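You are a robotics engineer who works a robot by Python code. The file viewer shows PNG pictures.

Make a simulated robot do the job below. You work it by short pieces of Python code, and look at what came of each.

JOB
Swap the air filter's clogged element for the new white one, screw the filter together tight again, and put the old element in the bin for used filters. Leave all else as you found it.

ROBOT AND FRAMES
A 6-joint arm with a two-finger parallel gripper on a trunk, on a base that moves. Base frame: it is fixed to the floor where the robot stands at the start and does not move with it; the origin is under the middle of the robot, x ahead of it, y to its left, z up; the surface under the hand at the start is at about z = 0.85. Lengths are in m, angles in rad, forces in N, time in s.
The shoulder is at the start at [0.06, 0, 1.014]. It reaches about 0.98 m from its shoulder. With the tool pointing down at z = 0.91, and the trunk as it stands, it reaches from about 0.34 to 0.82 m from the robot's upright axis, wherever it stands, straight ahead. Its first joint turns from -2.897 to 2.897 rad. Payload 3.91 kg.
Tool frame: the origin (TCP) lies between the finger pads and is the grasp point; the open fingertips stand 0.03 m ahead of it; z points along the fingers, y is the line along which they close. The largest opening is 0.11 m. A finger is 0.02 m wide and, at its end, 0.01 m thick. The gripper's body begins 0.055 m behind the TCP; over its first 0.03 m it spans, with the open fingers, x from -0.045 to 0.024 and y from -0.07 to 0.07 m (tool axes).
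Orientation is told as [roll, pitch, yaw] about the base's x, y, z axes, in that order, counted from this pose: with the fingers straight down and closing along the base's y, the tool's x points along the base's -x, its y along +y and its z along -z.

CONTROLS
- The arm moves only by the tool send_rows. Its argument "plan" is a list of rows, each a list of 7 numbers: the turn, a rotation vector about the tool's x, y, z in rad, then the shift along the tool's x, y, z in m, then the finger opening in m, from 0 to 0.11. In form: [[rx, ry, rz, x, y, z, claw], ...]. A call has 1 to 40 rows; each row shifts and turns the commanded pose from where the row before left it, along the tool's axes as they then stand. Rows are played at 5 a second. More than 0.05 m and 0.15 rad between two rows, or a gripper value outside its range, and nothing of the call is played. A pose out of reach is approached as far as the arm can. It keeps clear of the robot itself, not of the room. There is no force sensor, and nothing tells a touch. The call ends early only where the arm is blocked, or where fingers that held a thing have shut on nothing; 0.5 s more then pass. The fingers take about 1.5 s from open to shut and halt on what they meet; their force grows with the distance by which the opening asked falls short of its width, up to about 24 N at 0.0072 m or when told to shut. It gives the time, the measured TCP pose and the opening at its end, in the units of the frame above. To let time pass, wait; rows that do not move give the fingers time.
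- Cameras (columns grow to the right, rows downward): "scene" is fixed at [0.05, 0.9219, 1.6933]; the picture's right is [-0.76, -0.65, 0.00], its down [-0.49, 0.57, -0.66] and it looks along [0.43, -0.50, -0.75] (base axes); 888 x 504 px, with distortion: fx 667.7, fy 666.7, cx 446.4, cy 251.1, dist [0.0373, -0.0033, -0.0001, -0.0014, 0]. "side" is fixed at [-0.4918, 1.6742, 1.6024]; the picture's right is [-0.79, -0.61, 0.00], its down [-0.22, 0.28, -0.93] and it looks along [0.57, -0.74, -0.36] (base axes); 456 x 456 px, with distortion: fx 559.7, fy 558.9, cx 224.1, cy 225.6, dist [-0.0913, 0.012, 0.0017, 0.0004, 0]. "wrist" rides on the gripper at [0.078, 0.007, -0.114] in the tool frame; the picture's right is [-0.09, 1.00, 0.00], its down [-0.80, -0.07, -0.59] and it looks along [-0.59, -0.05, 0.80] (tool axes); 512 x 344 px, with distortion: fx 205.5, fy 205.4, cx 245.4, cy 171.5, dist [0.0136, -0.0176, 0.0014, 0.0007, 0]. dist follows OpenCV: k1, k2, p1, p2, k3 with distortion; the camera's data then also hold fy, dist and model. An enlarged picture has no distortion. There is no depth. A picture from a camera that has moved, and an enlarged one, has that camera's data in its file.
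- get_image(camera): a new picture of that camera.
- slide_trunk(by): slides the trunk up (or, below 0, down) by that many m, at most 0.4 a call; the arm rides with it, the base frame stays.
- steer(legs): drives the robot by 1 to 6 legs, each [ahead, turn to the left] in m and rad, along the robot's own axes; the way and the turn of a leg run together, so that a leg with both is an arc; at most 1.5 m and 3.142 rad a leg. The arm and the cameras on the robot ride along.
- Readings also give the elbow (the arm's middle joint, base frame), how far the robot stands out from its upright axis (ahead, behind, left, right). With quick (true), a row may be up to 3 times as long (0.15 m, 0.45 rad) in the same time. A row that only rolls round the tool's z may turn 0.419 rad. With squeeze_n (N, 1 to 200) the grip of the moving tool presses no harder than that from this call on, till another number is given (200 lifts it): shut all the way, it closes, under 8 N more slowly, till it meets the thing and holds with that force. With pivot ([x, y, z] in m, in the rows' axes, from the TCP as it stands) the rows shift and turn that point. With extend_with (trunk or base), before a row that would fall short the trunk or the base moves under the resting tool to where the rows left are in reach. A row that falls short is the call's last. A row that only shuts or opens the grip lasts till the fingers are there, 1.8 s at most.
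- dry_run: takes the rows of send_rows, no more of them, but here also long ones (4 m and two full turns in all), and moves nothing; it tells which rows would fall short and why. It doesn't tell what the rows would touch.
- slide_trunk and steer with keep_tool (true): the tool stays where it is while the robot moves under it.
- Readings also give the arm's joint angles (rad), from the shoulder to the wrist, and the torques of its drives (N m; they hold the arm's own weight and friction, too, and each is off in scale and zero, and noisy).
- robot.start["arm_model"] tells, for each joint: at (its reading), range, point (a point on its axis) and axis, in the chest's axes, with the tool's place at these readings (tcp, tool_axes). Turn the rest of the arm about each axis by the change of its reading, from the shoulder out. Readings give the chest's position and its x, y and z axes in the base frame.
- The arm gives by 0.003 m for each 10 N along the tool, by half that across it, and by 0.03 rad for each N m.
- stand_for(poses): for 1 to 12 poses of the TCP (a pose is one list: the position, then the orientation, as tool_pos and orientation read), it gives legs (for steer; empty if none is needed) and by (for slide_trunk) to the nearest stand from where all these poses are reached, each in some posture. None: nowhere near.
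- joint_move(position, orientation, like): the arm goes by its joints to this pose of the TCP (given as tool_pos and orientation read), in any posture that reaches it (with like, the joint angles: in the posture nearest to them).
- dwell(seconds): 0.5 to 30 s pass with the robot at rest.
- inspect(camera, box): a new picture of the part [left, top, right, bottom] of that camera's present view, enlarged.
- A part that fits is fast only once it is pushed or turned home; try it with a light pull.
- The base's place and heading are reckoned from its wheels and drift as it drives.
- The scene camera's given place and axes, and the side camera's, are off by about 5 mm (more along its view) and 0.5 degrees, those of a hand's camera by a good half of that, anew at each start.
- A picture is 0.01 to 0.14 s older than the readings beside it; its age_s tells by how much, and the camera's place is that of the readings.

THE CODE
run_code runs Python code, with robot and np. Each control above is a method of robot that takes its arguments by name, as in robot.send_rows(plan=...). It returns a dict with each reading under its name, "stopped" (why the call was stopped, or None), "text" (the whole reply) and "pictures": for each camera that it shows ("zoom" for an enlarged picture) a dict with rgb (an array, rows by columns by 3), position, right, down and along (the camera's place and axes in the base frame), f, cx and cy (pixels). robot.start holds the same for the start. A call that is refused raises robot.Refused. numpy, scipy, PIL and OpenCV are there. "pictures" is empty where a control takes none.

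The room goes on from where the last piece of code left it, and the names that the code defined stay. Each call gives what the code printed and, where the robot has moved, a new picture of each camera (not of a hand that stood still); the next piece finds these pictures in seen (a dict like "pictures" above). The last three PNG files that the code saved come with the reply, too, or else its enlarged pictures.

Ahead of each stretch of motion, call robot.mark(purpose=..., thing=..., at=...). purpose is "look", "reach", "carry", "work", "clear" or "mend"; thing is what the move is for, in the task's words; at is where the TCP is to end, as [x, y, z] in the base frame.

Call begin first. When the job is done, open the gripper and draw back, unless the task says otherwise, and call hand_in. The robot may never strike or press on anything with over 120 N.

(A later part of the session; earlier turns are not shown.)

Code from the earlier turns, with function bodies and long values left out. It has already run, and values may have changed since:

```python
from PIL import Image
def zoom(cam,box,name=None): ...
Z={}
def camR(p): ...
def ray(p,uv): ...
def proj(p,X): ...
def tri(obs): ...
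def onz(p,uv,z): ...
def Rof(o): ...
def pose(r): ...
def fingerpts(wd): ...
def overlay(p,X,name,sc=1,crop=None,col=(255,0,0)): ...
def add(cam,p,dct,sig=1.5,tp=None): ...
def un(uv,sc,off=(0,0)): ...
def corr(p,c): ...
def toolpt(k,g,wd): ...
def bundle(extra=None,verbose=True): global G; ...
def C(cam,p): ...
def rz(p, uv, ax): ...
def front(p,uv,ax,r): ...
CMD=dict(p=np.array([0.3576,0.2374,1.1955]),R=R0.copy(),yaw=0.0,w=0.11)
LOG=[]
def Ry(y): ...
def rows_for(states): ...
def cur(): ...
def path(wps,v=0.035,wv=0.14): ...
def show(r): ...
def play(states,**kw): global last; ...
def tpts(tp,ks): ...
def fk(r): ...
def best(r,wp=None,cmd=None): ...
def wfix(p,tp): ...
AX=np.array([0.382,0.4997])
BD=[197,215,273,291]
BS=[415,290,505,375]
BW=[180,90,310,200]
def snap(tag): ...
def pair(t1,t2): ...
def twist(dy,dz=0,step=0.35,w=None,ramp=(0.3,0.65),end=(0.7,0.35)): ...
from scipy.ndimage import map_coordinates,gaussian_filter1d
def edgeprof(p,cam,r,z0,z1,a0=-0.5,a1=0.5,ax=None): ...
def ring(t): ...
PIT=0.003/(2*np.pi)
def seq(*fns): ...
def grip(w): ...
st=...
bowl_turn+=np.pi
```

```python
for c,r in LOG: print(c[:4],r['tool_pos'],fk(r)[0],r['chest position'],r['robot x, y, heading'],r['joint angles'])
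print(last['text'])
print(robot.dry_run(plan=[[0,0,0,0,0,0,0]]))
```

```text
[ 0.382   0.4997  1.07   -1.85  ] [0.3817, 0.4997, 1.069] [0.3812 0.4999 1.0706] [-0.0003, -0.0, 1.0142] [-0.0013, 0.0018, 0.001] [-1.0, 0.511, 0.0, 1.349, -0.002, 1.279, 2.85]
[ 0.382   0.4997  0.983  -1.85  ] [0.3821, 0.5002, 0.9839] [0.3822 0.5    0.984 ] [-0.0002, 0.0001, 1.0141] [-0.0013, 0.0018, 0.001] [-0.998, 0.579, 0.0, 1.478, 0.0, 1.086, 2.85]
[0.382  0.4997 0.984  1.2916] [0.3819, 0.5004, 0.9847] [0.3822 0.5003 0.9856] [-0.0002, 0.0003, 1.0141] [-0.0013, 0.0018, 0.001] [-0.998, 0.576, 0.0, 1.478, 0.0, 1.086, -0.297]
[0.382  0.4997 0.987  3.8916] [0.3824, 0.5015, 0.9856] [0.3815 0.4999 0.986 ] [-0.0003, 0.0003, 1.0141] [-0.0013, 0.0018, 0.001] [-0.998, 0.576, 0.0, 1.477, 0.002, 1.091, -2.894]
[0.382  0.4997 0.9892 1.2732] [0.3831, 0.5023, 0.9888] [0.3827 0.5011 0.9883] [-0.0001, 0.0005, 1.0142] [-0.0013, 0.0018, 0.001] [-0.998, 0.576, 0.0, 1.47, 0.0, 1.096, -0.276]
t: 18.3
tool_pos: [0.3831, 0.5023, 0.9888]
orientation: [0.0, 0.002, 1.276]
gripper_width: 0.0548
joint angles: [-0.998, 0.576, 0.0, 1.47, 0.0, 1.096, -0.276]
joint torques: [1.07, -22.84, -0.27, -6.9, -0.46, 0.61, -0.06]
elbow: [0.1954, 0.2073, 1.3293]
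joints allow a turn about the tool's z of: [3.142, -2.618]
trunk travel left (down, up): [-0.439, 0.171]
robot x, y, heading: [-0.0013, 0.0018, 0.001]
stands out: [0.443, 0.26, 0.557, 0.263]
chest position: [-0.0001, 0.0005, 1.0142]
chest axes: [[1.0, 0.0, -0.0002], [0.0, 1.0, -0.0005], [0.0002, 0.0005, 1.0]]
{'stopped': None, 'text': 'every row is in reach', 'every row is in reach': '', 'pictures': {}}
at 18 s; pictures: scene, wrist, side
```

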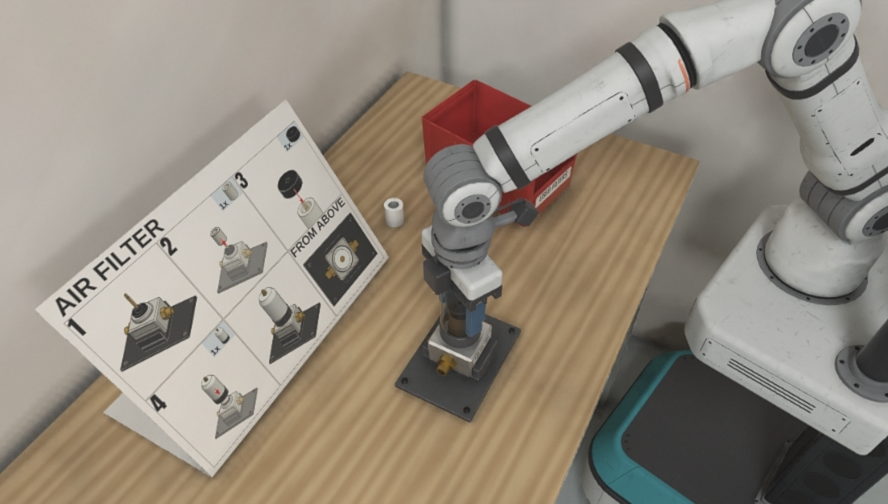

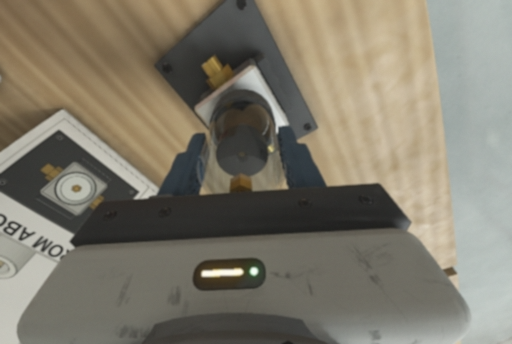

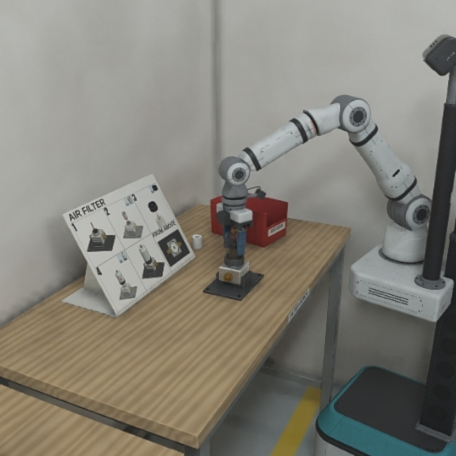

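```python
r=play(twist(2.6,PIT*2.6+0.0003,step=.4));bowl_turn+=2.6
snap('g4');ring('g4');print('on thread',.9172+PIT*bowl_turn);pair('g3','g4')
```

```text
t 20.4 pos [0.3807, 0.4996, 0.9888] err mm [-1.3 -0.1 -2. ] rp [0.002 0.001] yaw 3.873 dyaw -0.000 w 0.0548 q7 -2.875 tq [2.23, -24.15, -0.36, -10.18, -0.66, -0.5, -0.09]  
g4 best pose [0.3815 0.4994 0.9891]
g4 ring [(0.9227, 6.66), (0.9123, 1.68), (0.92165, 0.36)] [(0.91435, 4.85), (0.92165, 4.63), (0.90965, 3.73)]
on thread 0.9226828171122335
at 20 s; pictures: scene, wrist, side, a.png, b.png, c.png
```

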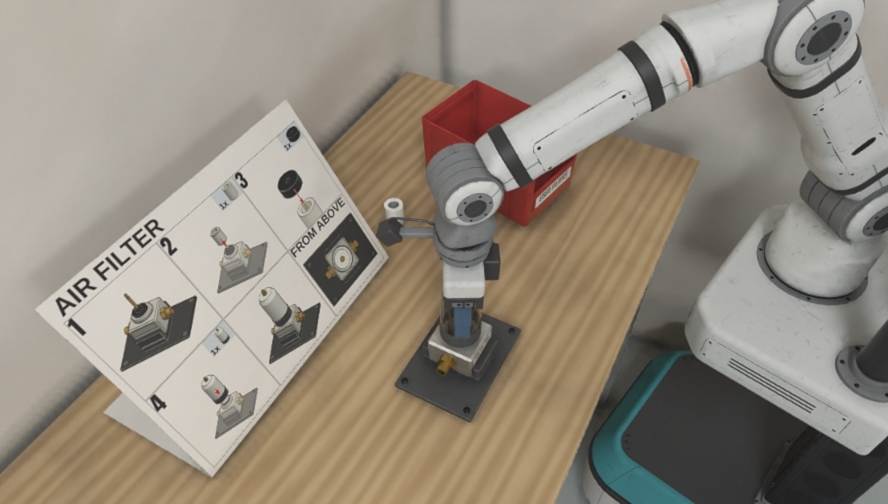

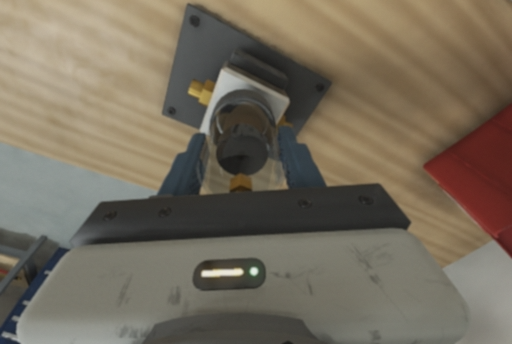

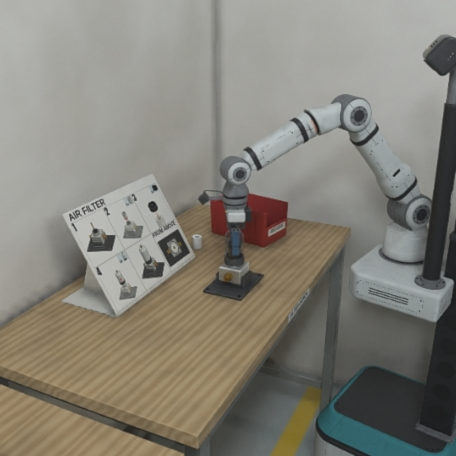

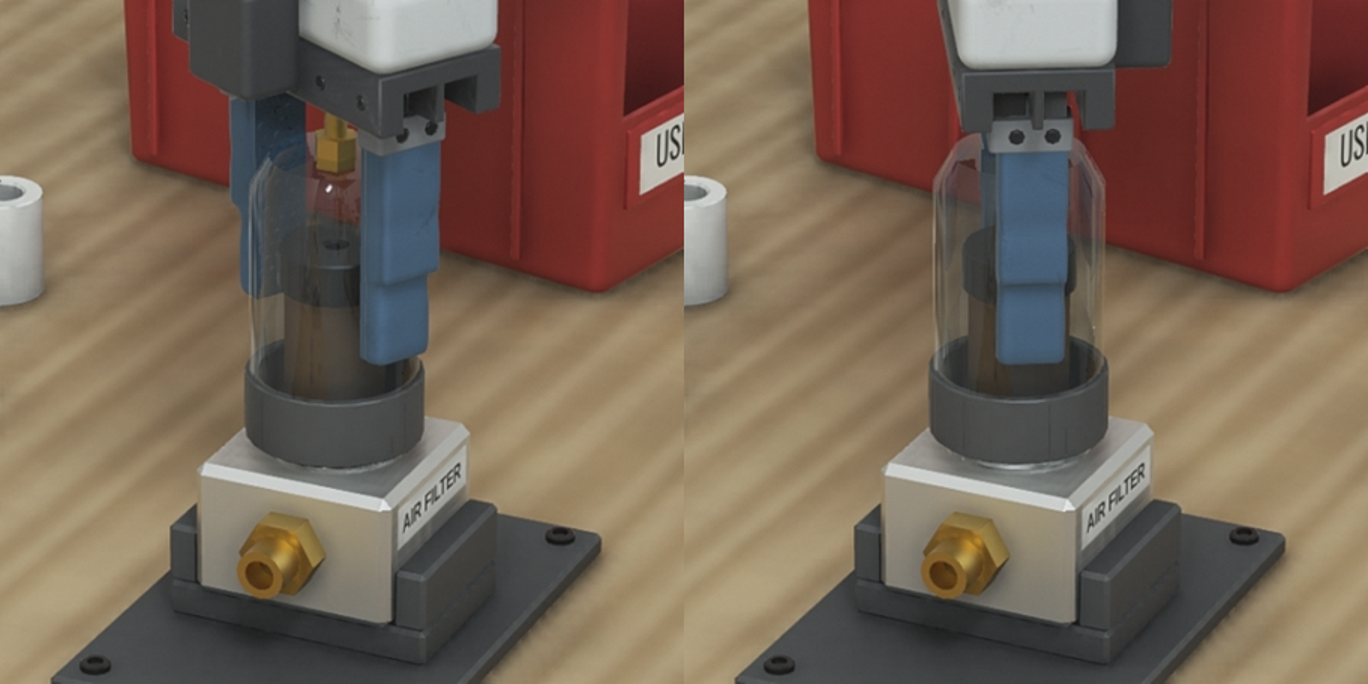

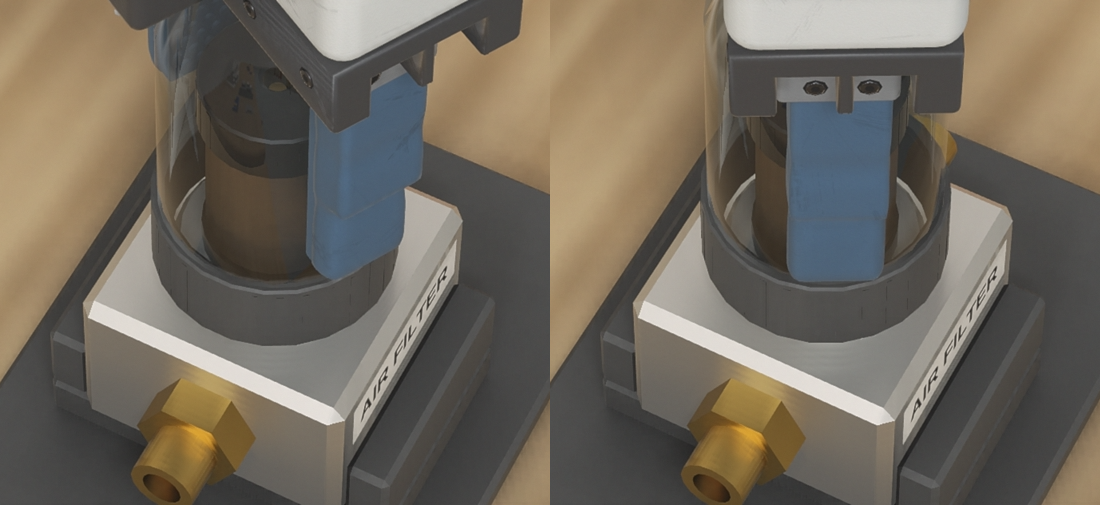

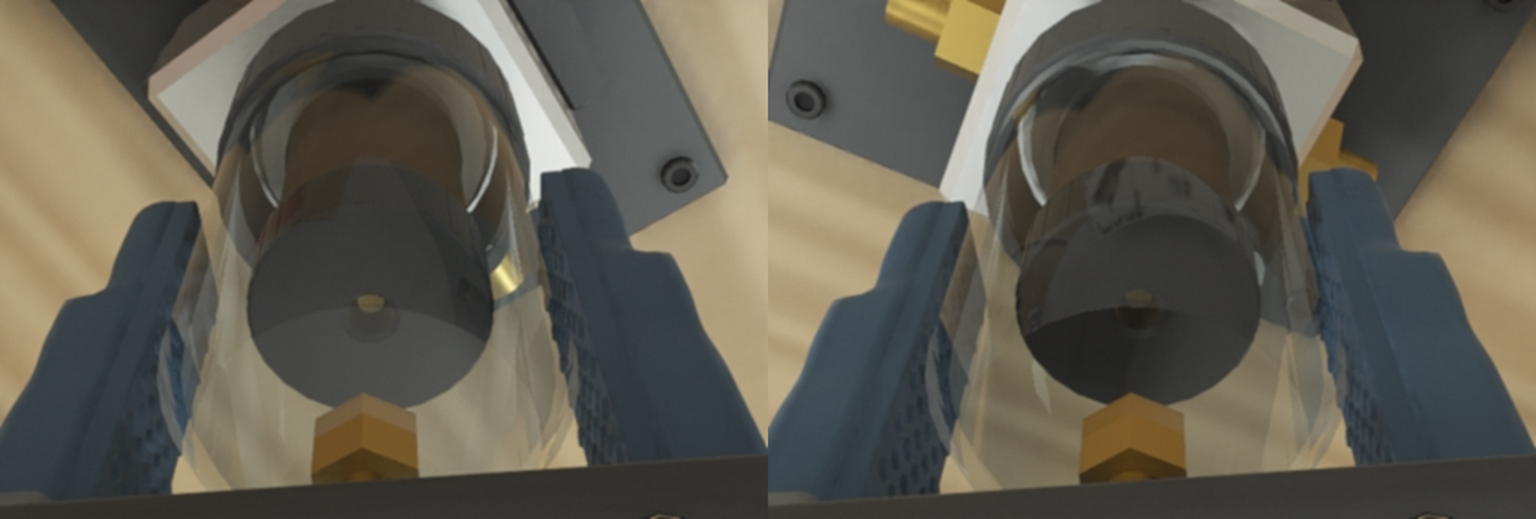

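```python
st=seq(lambda:grip(0.068),lambda:twist(-5.76,0.983+PIT*bowl_turn-CMD['p'][2],step=.41))
r=play(st);snap('g5');ring('g5');print(cur(),fk(r)[0],r['joint angles']);pair('g0','g5')
```

```text
t 25.0 pos [0.382, 0.4993, 0.9867] err mm [ 0.  -0.4 -1.8] rp [-0.002  0.   ] yaw -1.887 dyaw -0.003 w 0.0687 q7 2.889 tq [0.23, -21.63, -0.4, -7.77, -0.13, 0.05, -0.08]  
g5 best pose [0.382  0.4988 0.987 ]
g5 ring [(0.9227, 6.62), (0.9123, 1.67), (0.9101, 0.37)] [(0.91435, 4.81), (0.92165, 4.59), (0.90965, 3.67)]
[ 0.382   0.4997  0.9885 -1.8868  0.068 ] [0.3822 0.4998 0.988 ] [-0.998, 0.572, 0.0, 1.478, 0.0, 1.089, 2.889]
at 25 s; pictures: scene, wrist, side, a.png, b.png, c.png
```

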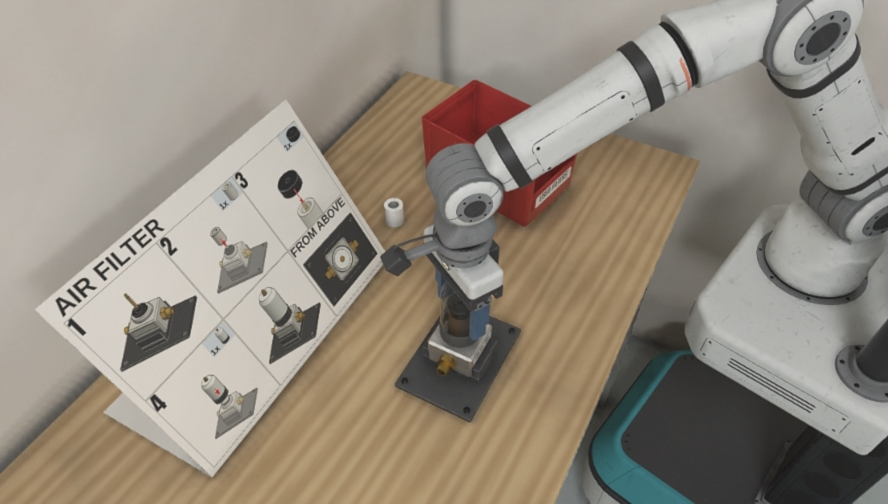

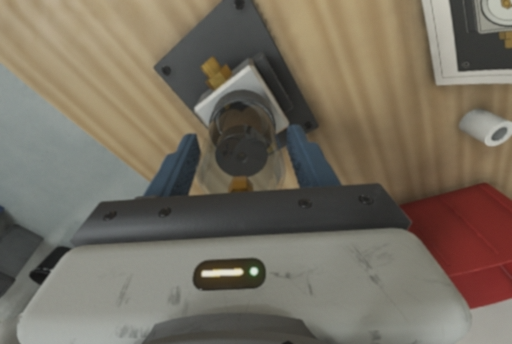

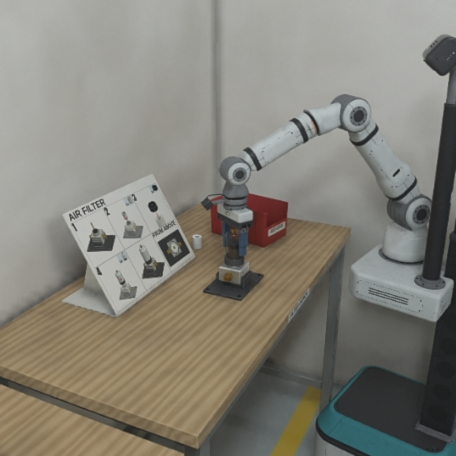

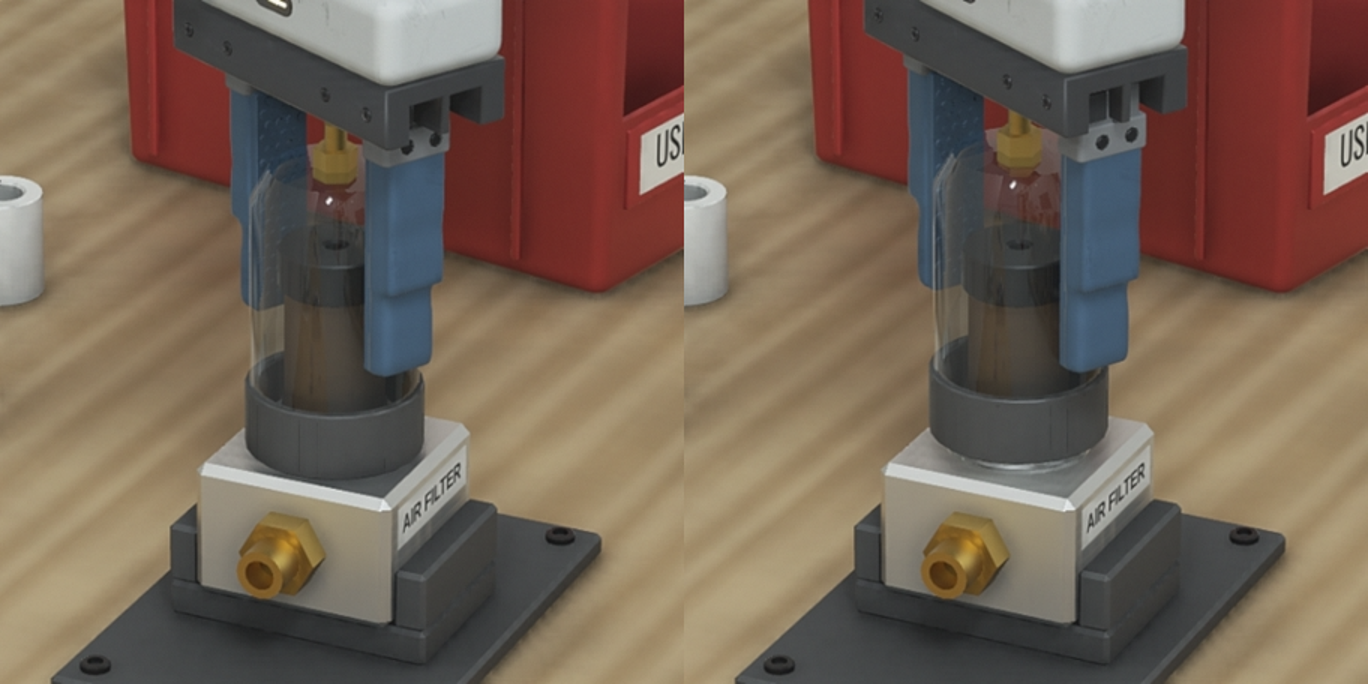

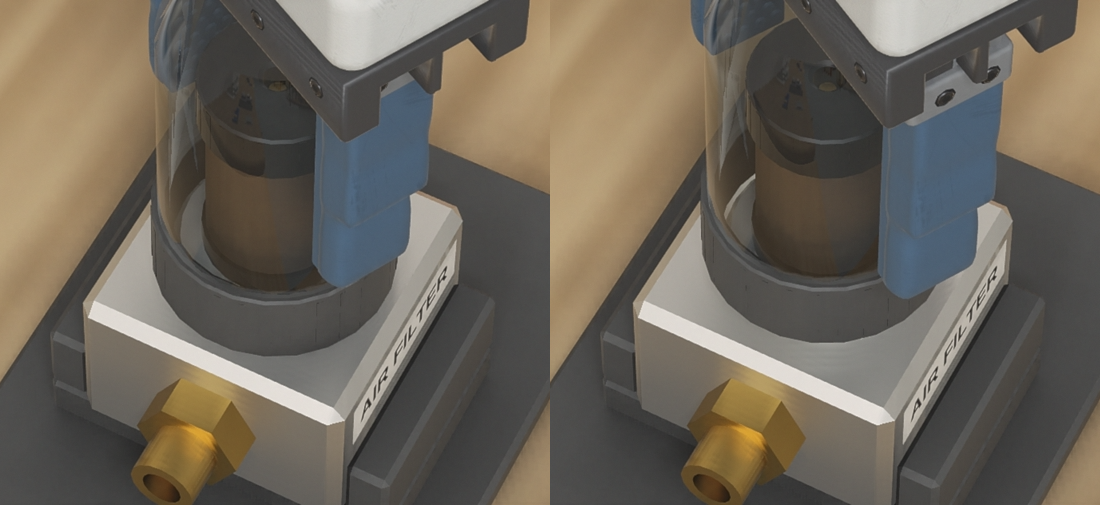

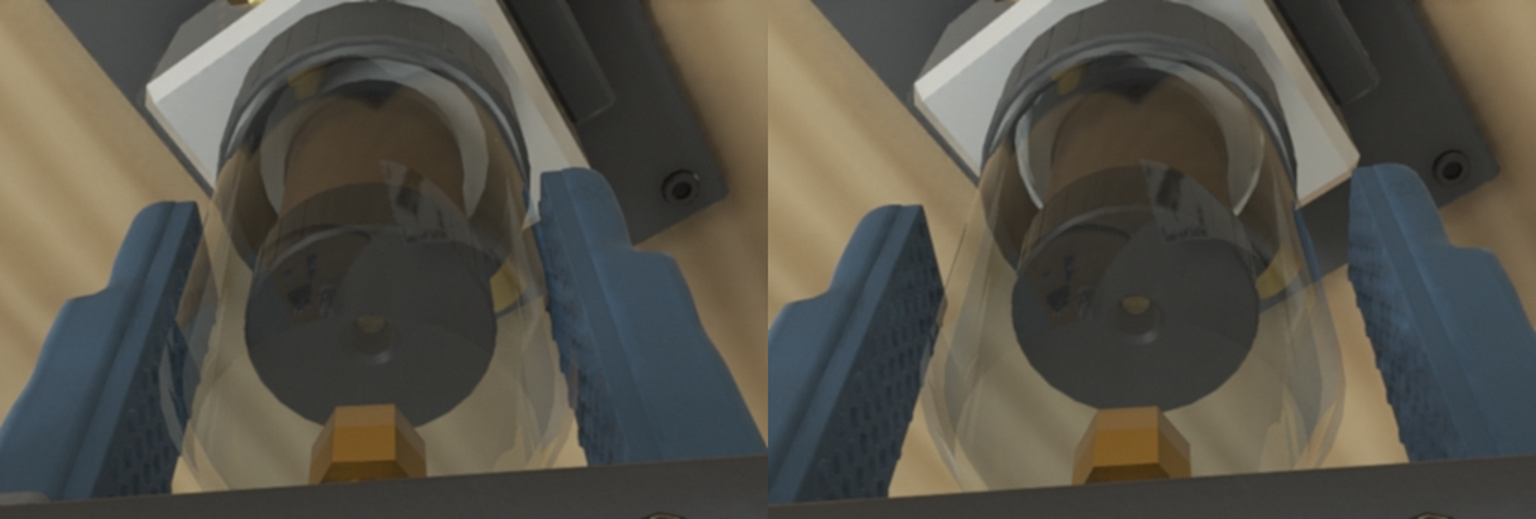

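```python
r=play(seq(lambda:grip(0),lambda:twist(1.9,PIT*1.9+0.003,step=.4)));bowl_turn+=1.9
snap('g6');ring('g6');print('on thread',.9172+PIT*bowl_turn,bowl_turn/2/np.pi)
def ringz(t): return edgeprof(Z[t+'s'],'scene',.029,.914,.932)[0][0]
for k in range(2):
    if ringz('g6')-(.9172+PIT*bowl_turn)>0.0005: print('free');break
    r=play(twist(1.93,PIT*1.93,step=.4));bowl_turn+=1.93
    snap('g6');ring('g6');print('on thread',.9172+PIT*bowl_turn,bowl_turn/2/np.pi)
pair('g5','g6')
```

```text
t 27.7 pos [0.3824, 0.4991, 0.9906] err mm [ 0.4 -0.6 -1.8] rp [0. 0.] yaw 0.013 dyaw 0.002 w 0.0545 q7 0.981 tq [0.03, -22.4, -0.4, -8.46, -0.16, 0.08, -0.03]  
g6 best pose [0.3823 0.4992 0.9911]
g6 ring [(0.92615, 3.68), (0.9123, 1.16), (0.92415, 0.83)] [(0.9251, 4.15), (0.90965, 3.76), (0.9143, 3.57)]
on thread 0.9235900002878574 2.130000095952457
free
at 28 s; pictures: scene, wrist, side, a.png, b.png, c.png
```

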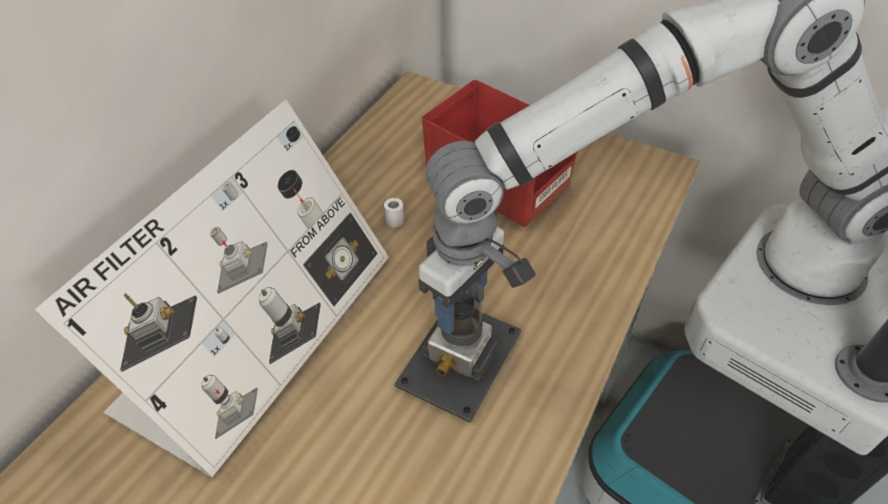

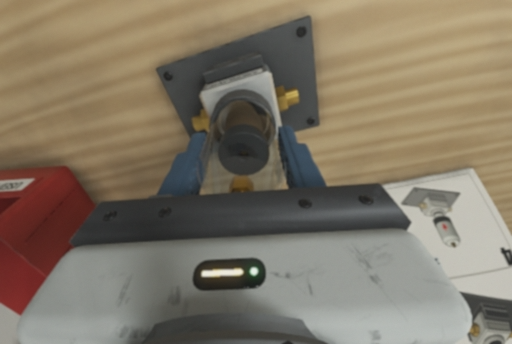

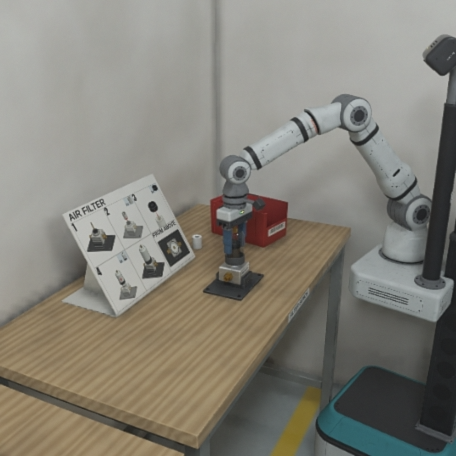

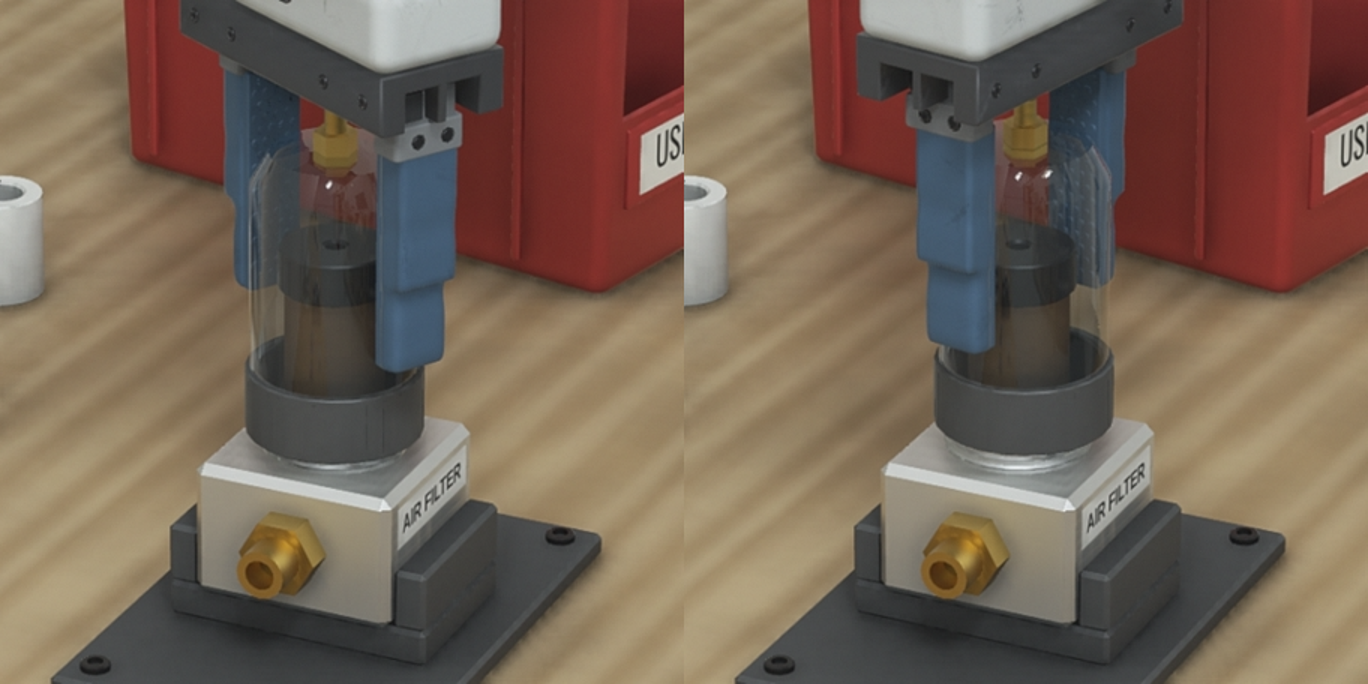

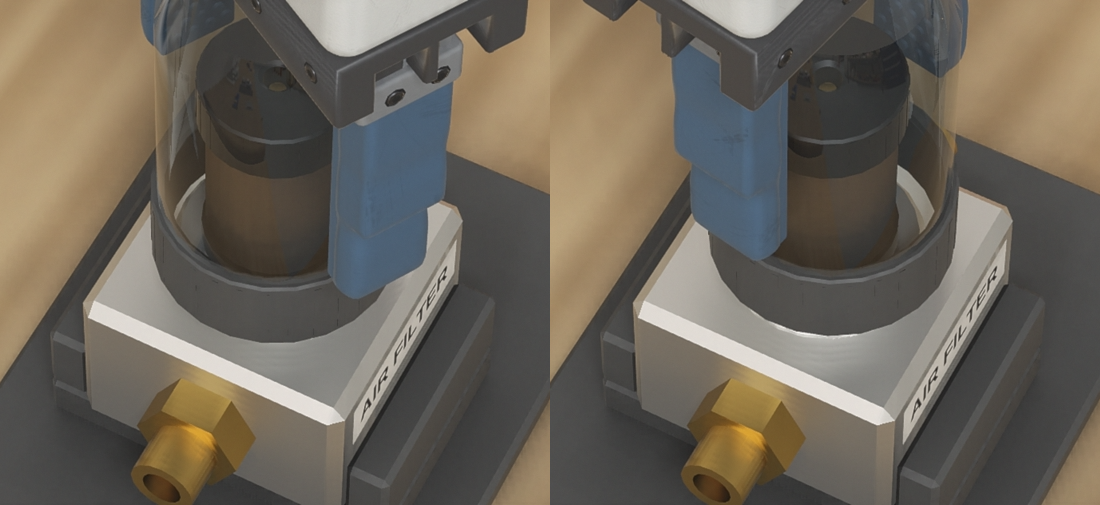

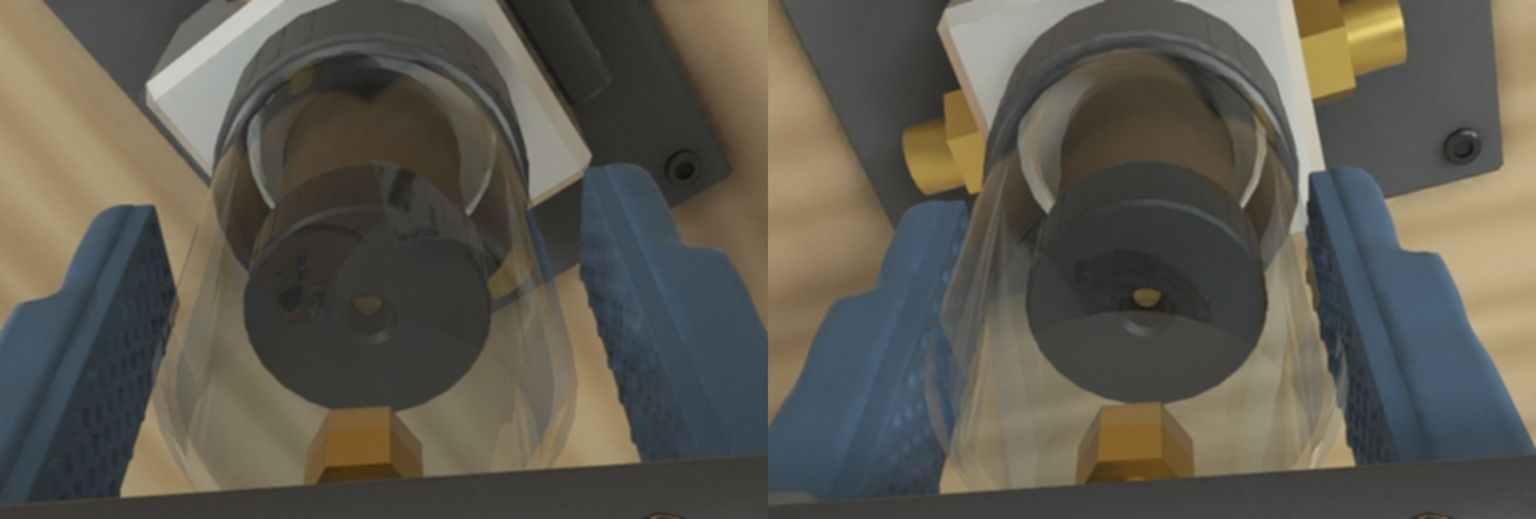

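```python
BP=np.array([0.315,0.30])
robot.mark(purpose='carry',thing="the bowl, to the table beside the filter",at=[*BP,0.916])
y=CMD['yaw']
st=path([[0.383,0.5007,1.02,y,0],[0.383,0.5007,1.062,y-.05,0],[0.372,0.468,1.088,y-.2,0],[0.328,0.335,1.04,-0.75,0],[*BP,0.96,-0.9,0],[*BP,0.924,-0.9,0]],v=0.028)+[[*BP,0.919,-0.9,0],[*BP,0.9162,-0.9,0]]
print(np.array(st));print(robot.dry_run(plan=rows_for(st))['text'])
r=play(st)
Z['bs']=zoom('scene',[520,220,630,320],'a.png');Z['bd']=zoom('side',[245,205,321,281],'b.png');Z['fs']=zoom('scene',BS,'c.png');Z['bw']=zoom('wrist',BW);print(best(r,Z['bw'])[0])
```

```text
[[ 0.3827  0.5004  1.007   0.0132  0.    ]
 [ 0.383   0.5007  1.0337  0.0067  0.    ]
 [ 0.383   0.5007  1.0604 -0.0331  0.    ]
 [ 0.3781  0.4863  1.0808 -0.1119  0.    ]
 [ 0.3702  0.4625  1.0879 -0.2114  0.    ]
 [ 0.3619  0.4373  1.0846 -0.3201  0.    ]
 [ 0.3538  0.4127  1.0785 -0.4247  0.    ]
 [ 0.346   0.3885  1.0703 -0.5257  0.    ]
 [ 0.3383  0.3652  1.0599 -0.6231  0.    ]
 [ 0.3309  0.3433  1.0468 -0.715   0.    ]
 [ 0.3244  0.3251  1.0285 -0.7922  0.    ]
 [ 0.3195  0.312   1.0058 -0.8486  0.    ]
 [ 0.3161  0.3029  0.981  -0.8874  0.    ]
 [ 0.315   0.3     0.9547 -0.9     0.    ]
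 [ 0.315   0.3     0.9333 -0.9     0.    ]
 [ 0.315   0.3     0.924  -0.9     0.    ]
 [ 0.315   0.3     0.919  -0.9     0.    ]
 [ 0.315   0.3     0.9162 -0.9     0.    ]]
every row is in reach
t 31.6 pos [0.3145, 0.3, 0.9173] err mm [-0.5  0.   1.1] rp [0.002 0.002] yaw -0.900 dyaw 0.001 w 0.0545 q7 1.766 tq [-0.08, -11.39, -0.29, -4.84, 0.05, -0.13, -0.14]  
[0.3148 0.3004 0.9176]
at 32 s; pictures: scene, wrist, side, a.png, b.png, c.png
```

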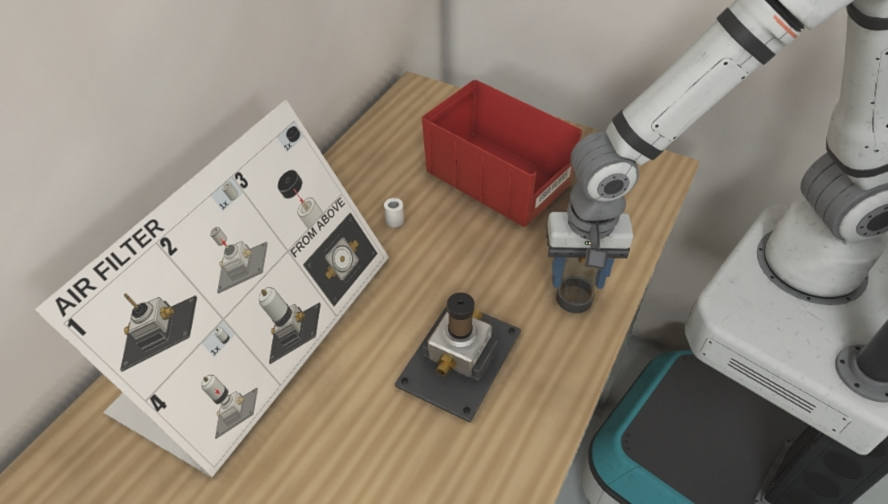

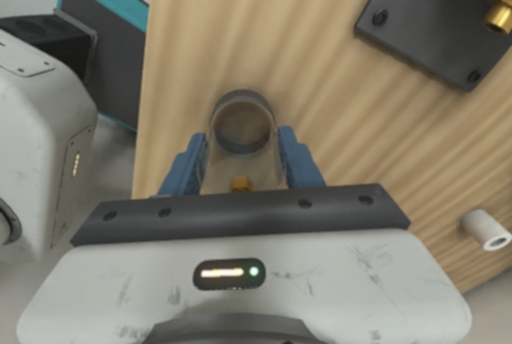

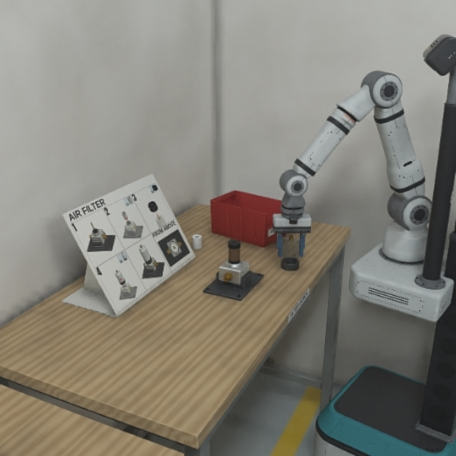

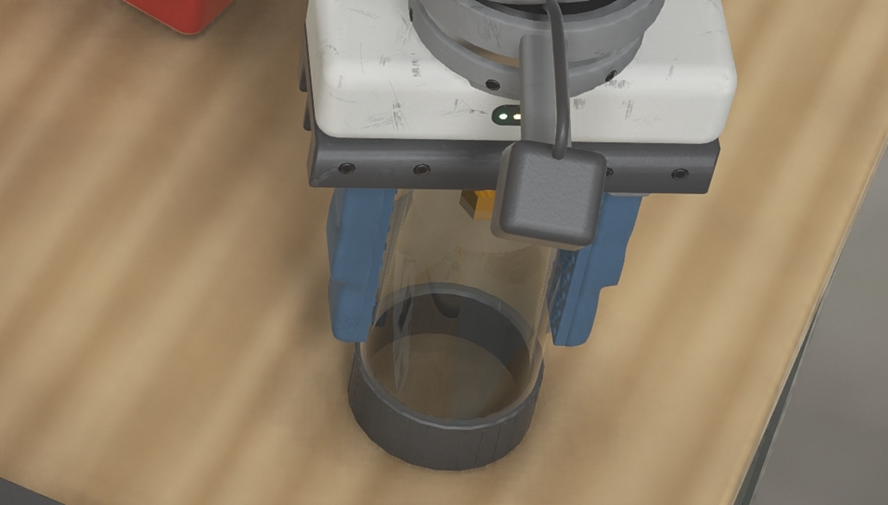

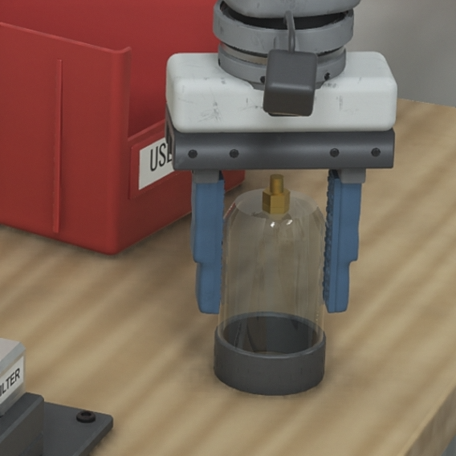

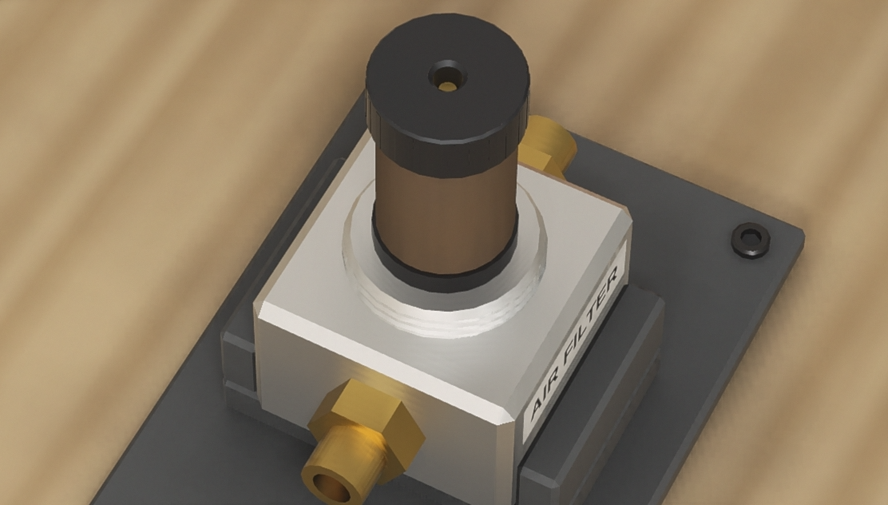

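```python
Z['fd']=zoom('side',BD)
def circ(c,r,z,n=48): a=np.linspace(0,2*np.pi,n,endpoint=False);return np.c_[c[0]+r*np.cos(a),c[1]+r*np.sin(a),np.full(n,z)]
for cam,p in(('scene',Z['fs']),('side',Z['fd'])):
    print(cam,'nut',edgeprof(p,cam,.018,.962,.99),'far',edgeprof(p,cam,.018,.975,.995,np.pi-.5,np.pi+.5),'\n  elem',edgeprof(p,cam,.016,.92,.94))
X=np.r_[circ(AX,.018,.9825),circ(AX,.018,.970),circ(AX,.016,.930),circ(AX,.004,.9835,12)]
overlay(C('scene',Z['fs']),X,'a.png',2,(250,0,650,400));overlay(C('side',Z['fd']),X,'b.png',4,(130,130,320,340))
```

```text
scene nut [(0.98355, 3.98), (0.9709, 3.73), (0.9851, 3.3)] far [(0.9835, 6.92), (0.9883, 6.16), (0.9861, 0.05)] 
  elem [(0.92325, 6.32), (0.931, 4.83), (0.92925, 1.45)]
side nut [(0.98365, 2.52), (0.97055, 1.95), (0.98475, 1.05)] far [(0.9841, 1.2), (0.9754, 0.85), (0.97725, 0.75)] 
  elem [(0.92195, 13.25), (0.9311, 4.09), (0.9243, 3.4)]
at 32 s; pictures: a.png, b.png
```

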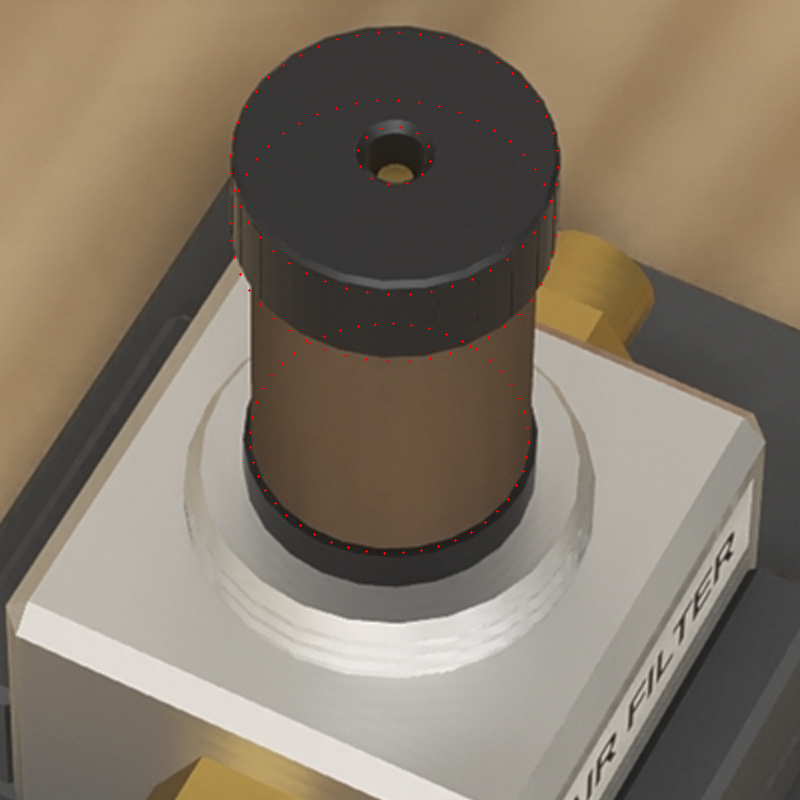

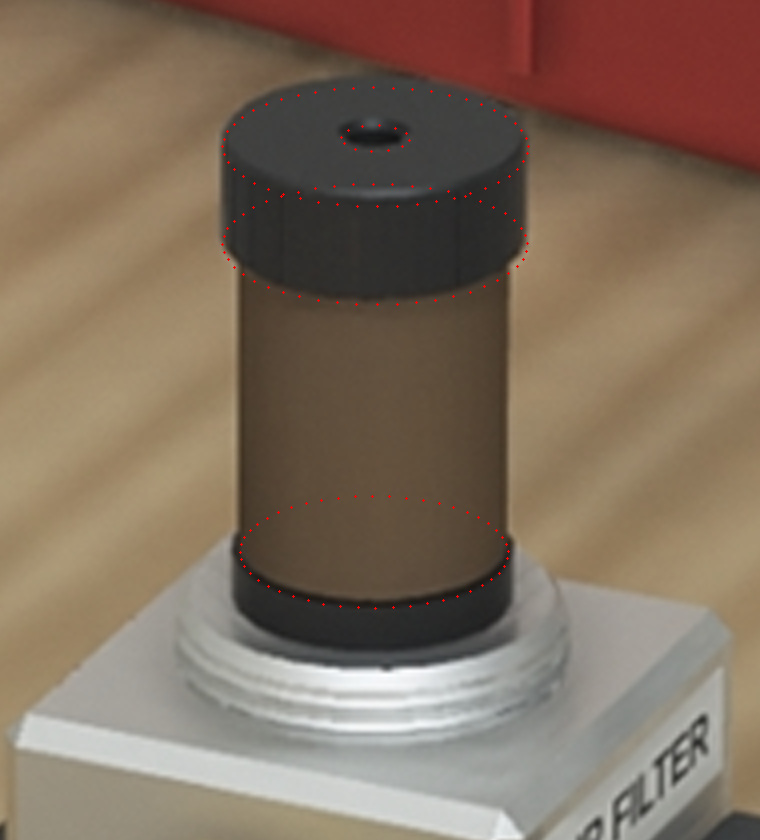

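```python
robot.mark(purpose='clear',thing="the bowl",at=[*BP,1.0])
r=play(grip(0.072))
robot.mark(purpose='reach',thing="the black nut that holds the element",at=[*AX,1.002])
st=path([[*BP,0.96,-0.95,.072],[*(BP+[.001,.003]),1.0,-1.05,.072],[.345,.39,1.05,-1.45,.064],[*(AX-[.002,.006]),1.04,-1.8,.056],[*AX,1.015,-1.87,.056],[*AX,1.0015,-1.87,.056]],v=0.03)
r=play(st);snap('n0')
def toolcirc(tp,r,z,off=(0,0),n=48): return circ(off,r,z,n)@tp[1].T+tp[0]
tp=Z['n0tp'];pw=C('wrist',wfix(Z['n0w'],tp))
overlay(pw,np.r_[circ(AX,.018,.9836),circ(AX,.004,.9845,12)],'c.png',2)
Image.fromarray(Z['n0d']['rgb']).resize((912,912),Image.BICUBIC).save('a.png')
```

```text
t 32.5 pos [0.3147, 0.3, 0.9155] err mm [-0.3  0.  -0.7] rp [0.002 0.002] yaw -0.900 dyaw 0.001 w 0.0727 q7 1.765 tq [-0.03, -12.96, -0.26, -5.51, -0.14, -0.08, -0.04]  
t 35.4 pos [0.3819, 0.4996, 1.001] err mm [-0.1 -0.1 -0.5] rp [0.001 0.   ] yaw -1.870 dyaw 0.000 w 0.0572 q7 2.871 tq [-0.45, -21.57, -0.43, -7.9, -0.19, -0.09, -0.01]  
n0 best pose [0.3816 0.4994 1.0002]
at 35 s; pictures: scene, wrist, side, c.png, a.png
```

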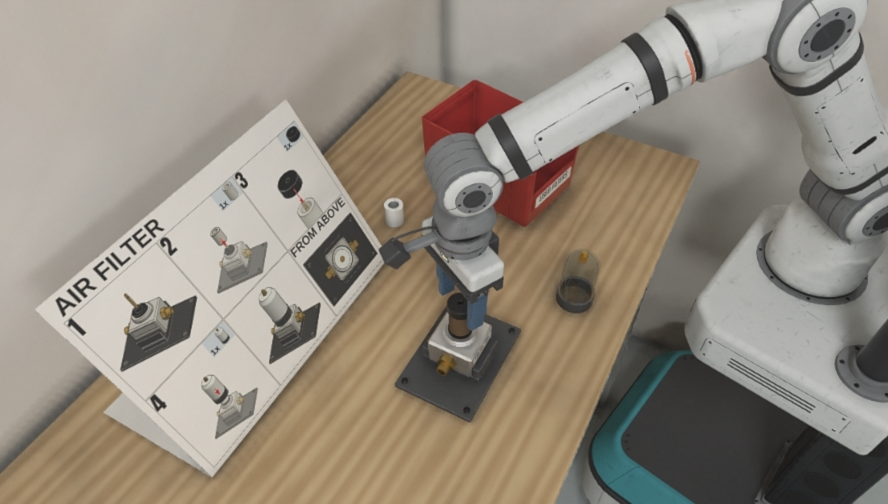

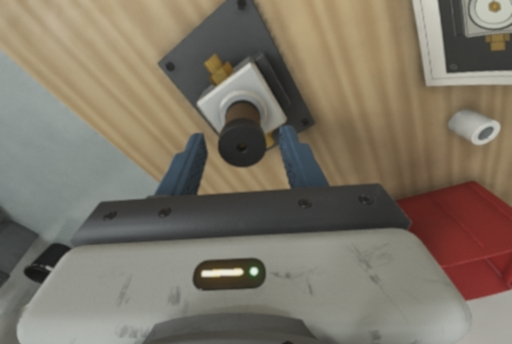

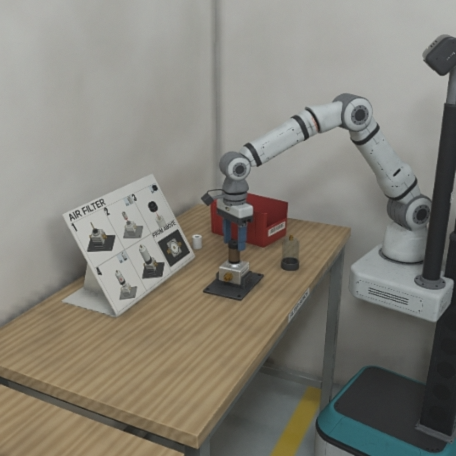

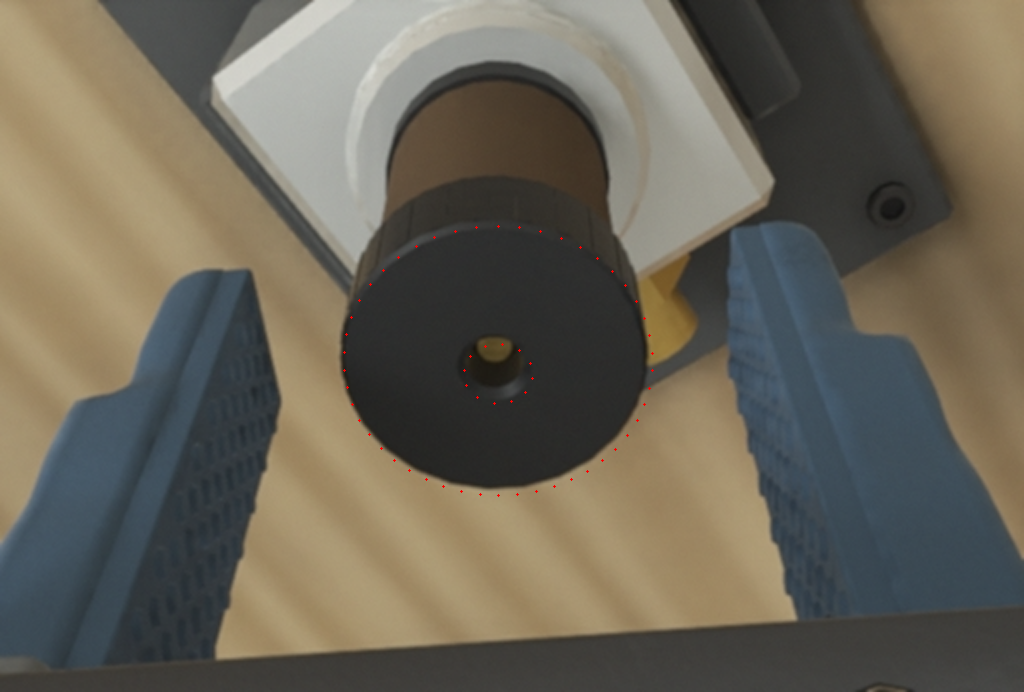

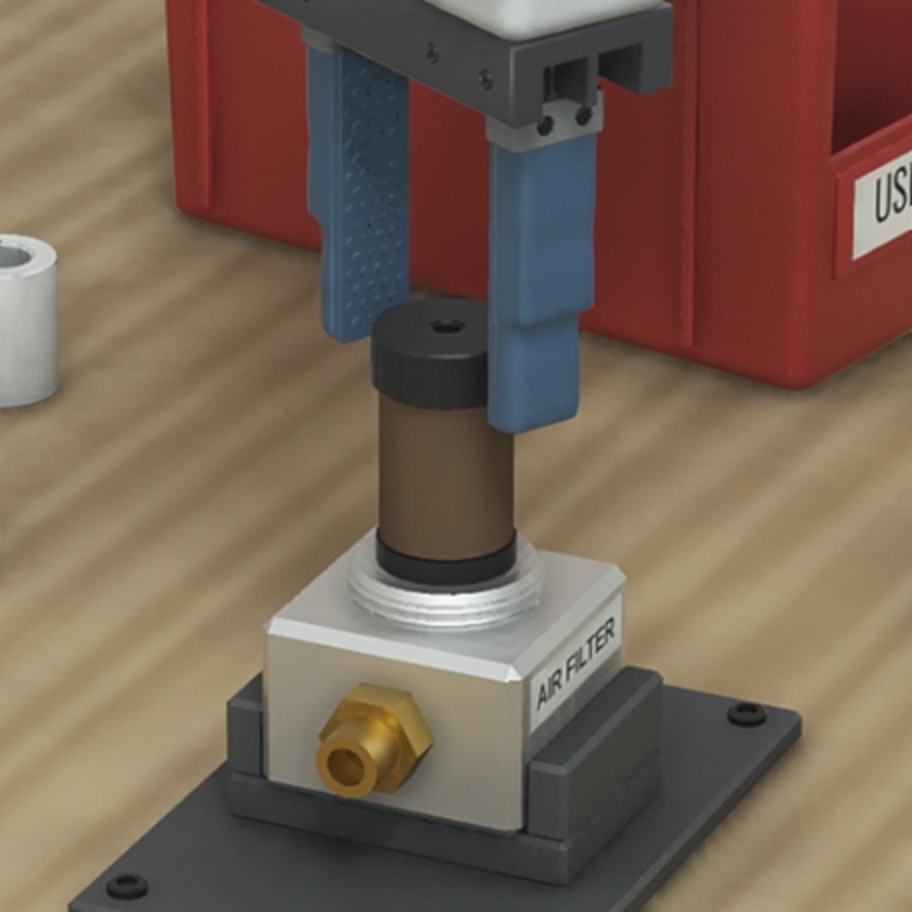

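```python
AXC=AX+[0.0001,0.0005]
robot.mark(purpose='work',thing="unscrew the black nut",at=[*AXC,1.004])
r=play([[*AXC,1.0022,-1.87,0.045],[*AXC,1.0022,-1.87,0.0]]);snap('n1')
def nut(t):
    print(t,'nut',edgeprof(Z[t+'s'],'scene',.018,.966,.981,-.6,-.1),edgeprof(Z[t+'d'],'side',.018,.966,.981,-.6,-.1))
nut('n1')
r=play(twist(np.pi,0.0008,ramp=(.2,.4,.7),step=.4));nut_turn=np.pi
snap('n2');nut('n2');pair('n1','n2')
```

```text
t 36.4 pos [0.3813, 0.5003, 1.0008] err mm [-0.8  0.1 -1.4] rp [0.001 0.   ] yaw -1.870 dyaw 0.000 w 0.0351 q7 2.871 tq [-0.07, -21.02, -0.54, -8.1, -0.39, -0.13, 0.08]  
n1 best pose [0.3817 0.4996 1.0009]
n1 nut [(0.97095, 3.55), (0.96795, 0.05), (0.9692, 0.05)] [(0.97055, 1.57), (0.96865, 0.62), (0.9665, 0.09)]
t 39.0 pos [0.3825, 0.5012, 1.0025] err mm [ 0.4  1.  -0.5] rp [0.001 0.   ] yaw 1.272 dyaw 0.000 w 0.0351 q7 -0.274 tq [-0.3, -22.76, -0.23, -7.67, -0.14, 0.55, -0.08]  
n2 best pose [0.3825 0.5007 1.0021]
n2 nut [(0.97145, 3.62), (0.968, 0.07), (0.9694, 0.07)] [(0.97065, 2.52), (0.9717, 0.72), (0.96845, 0.32)]
at 39 s; pictures: scene, wrist, side, a.png, b.png, c.png
```

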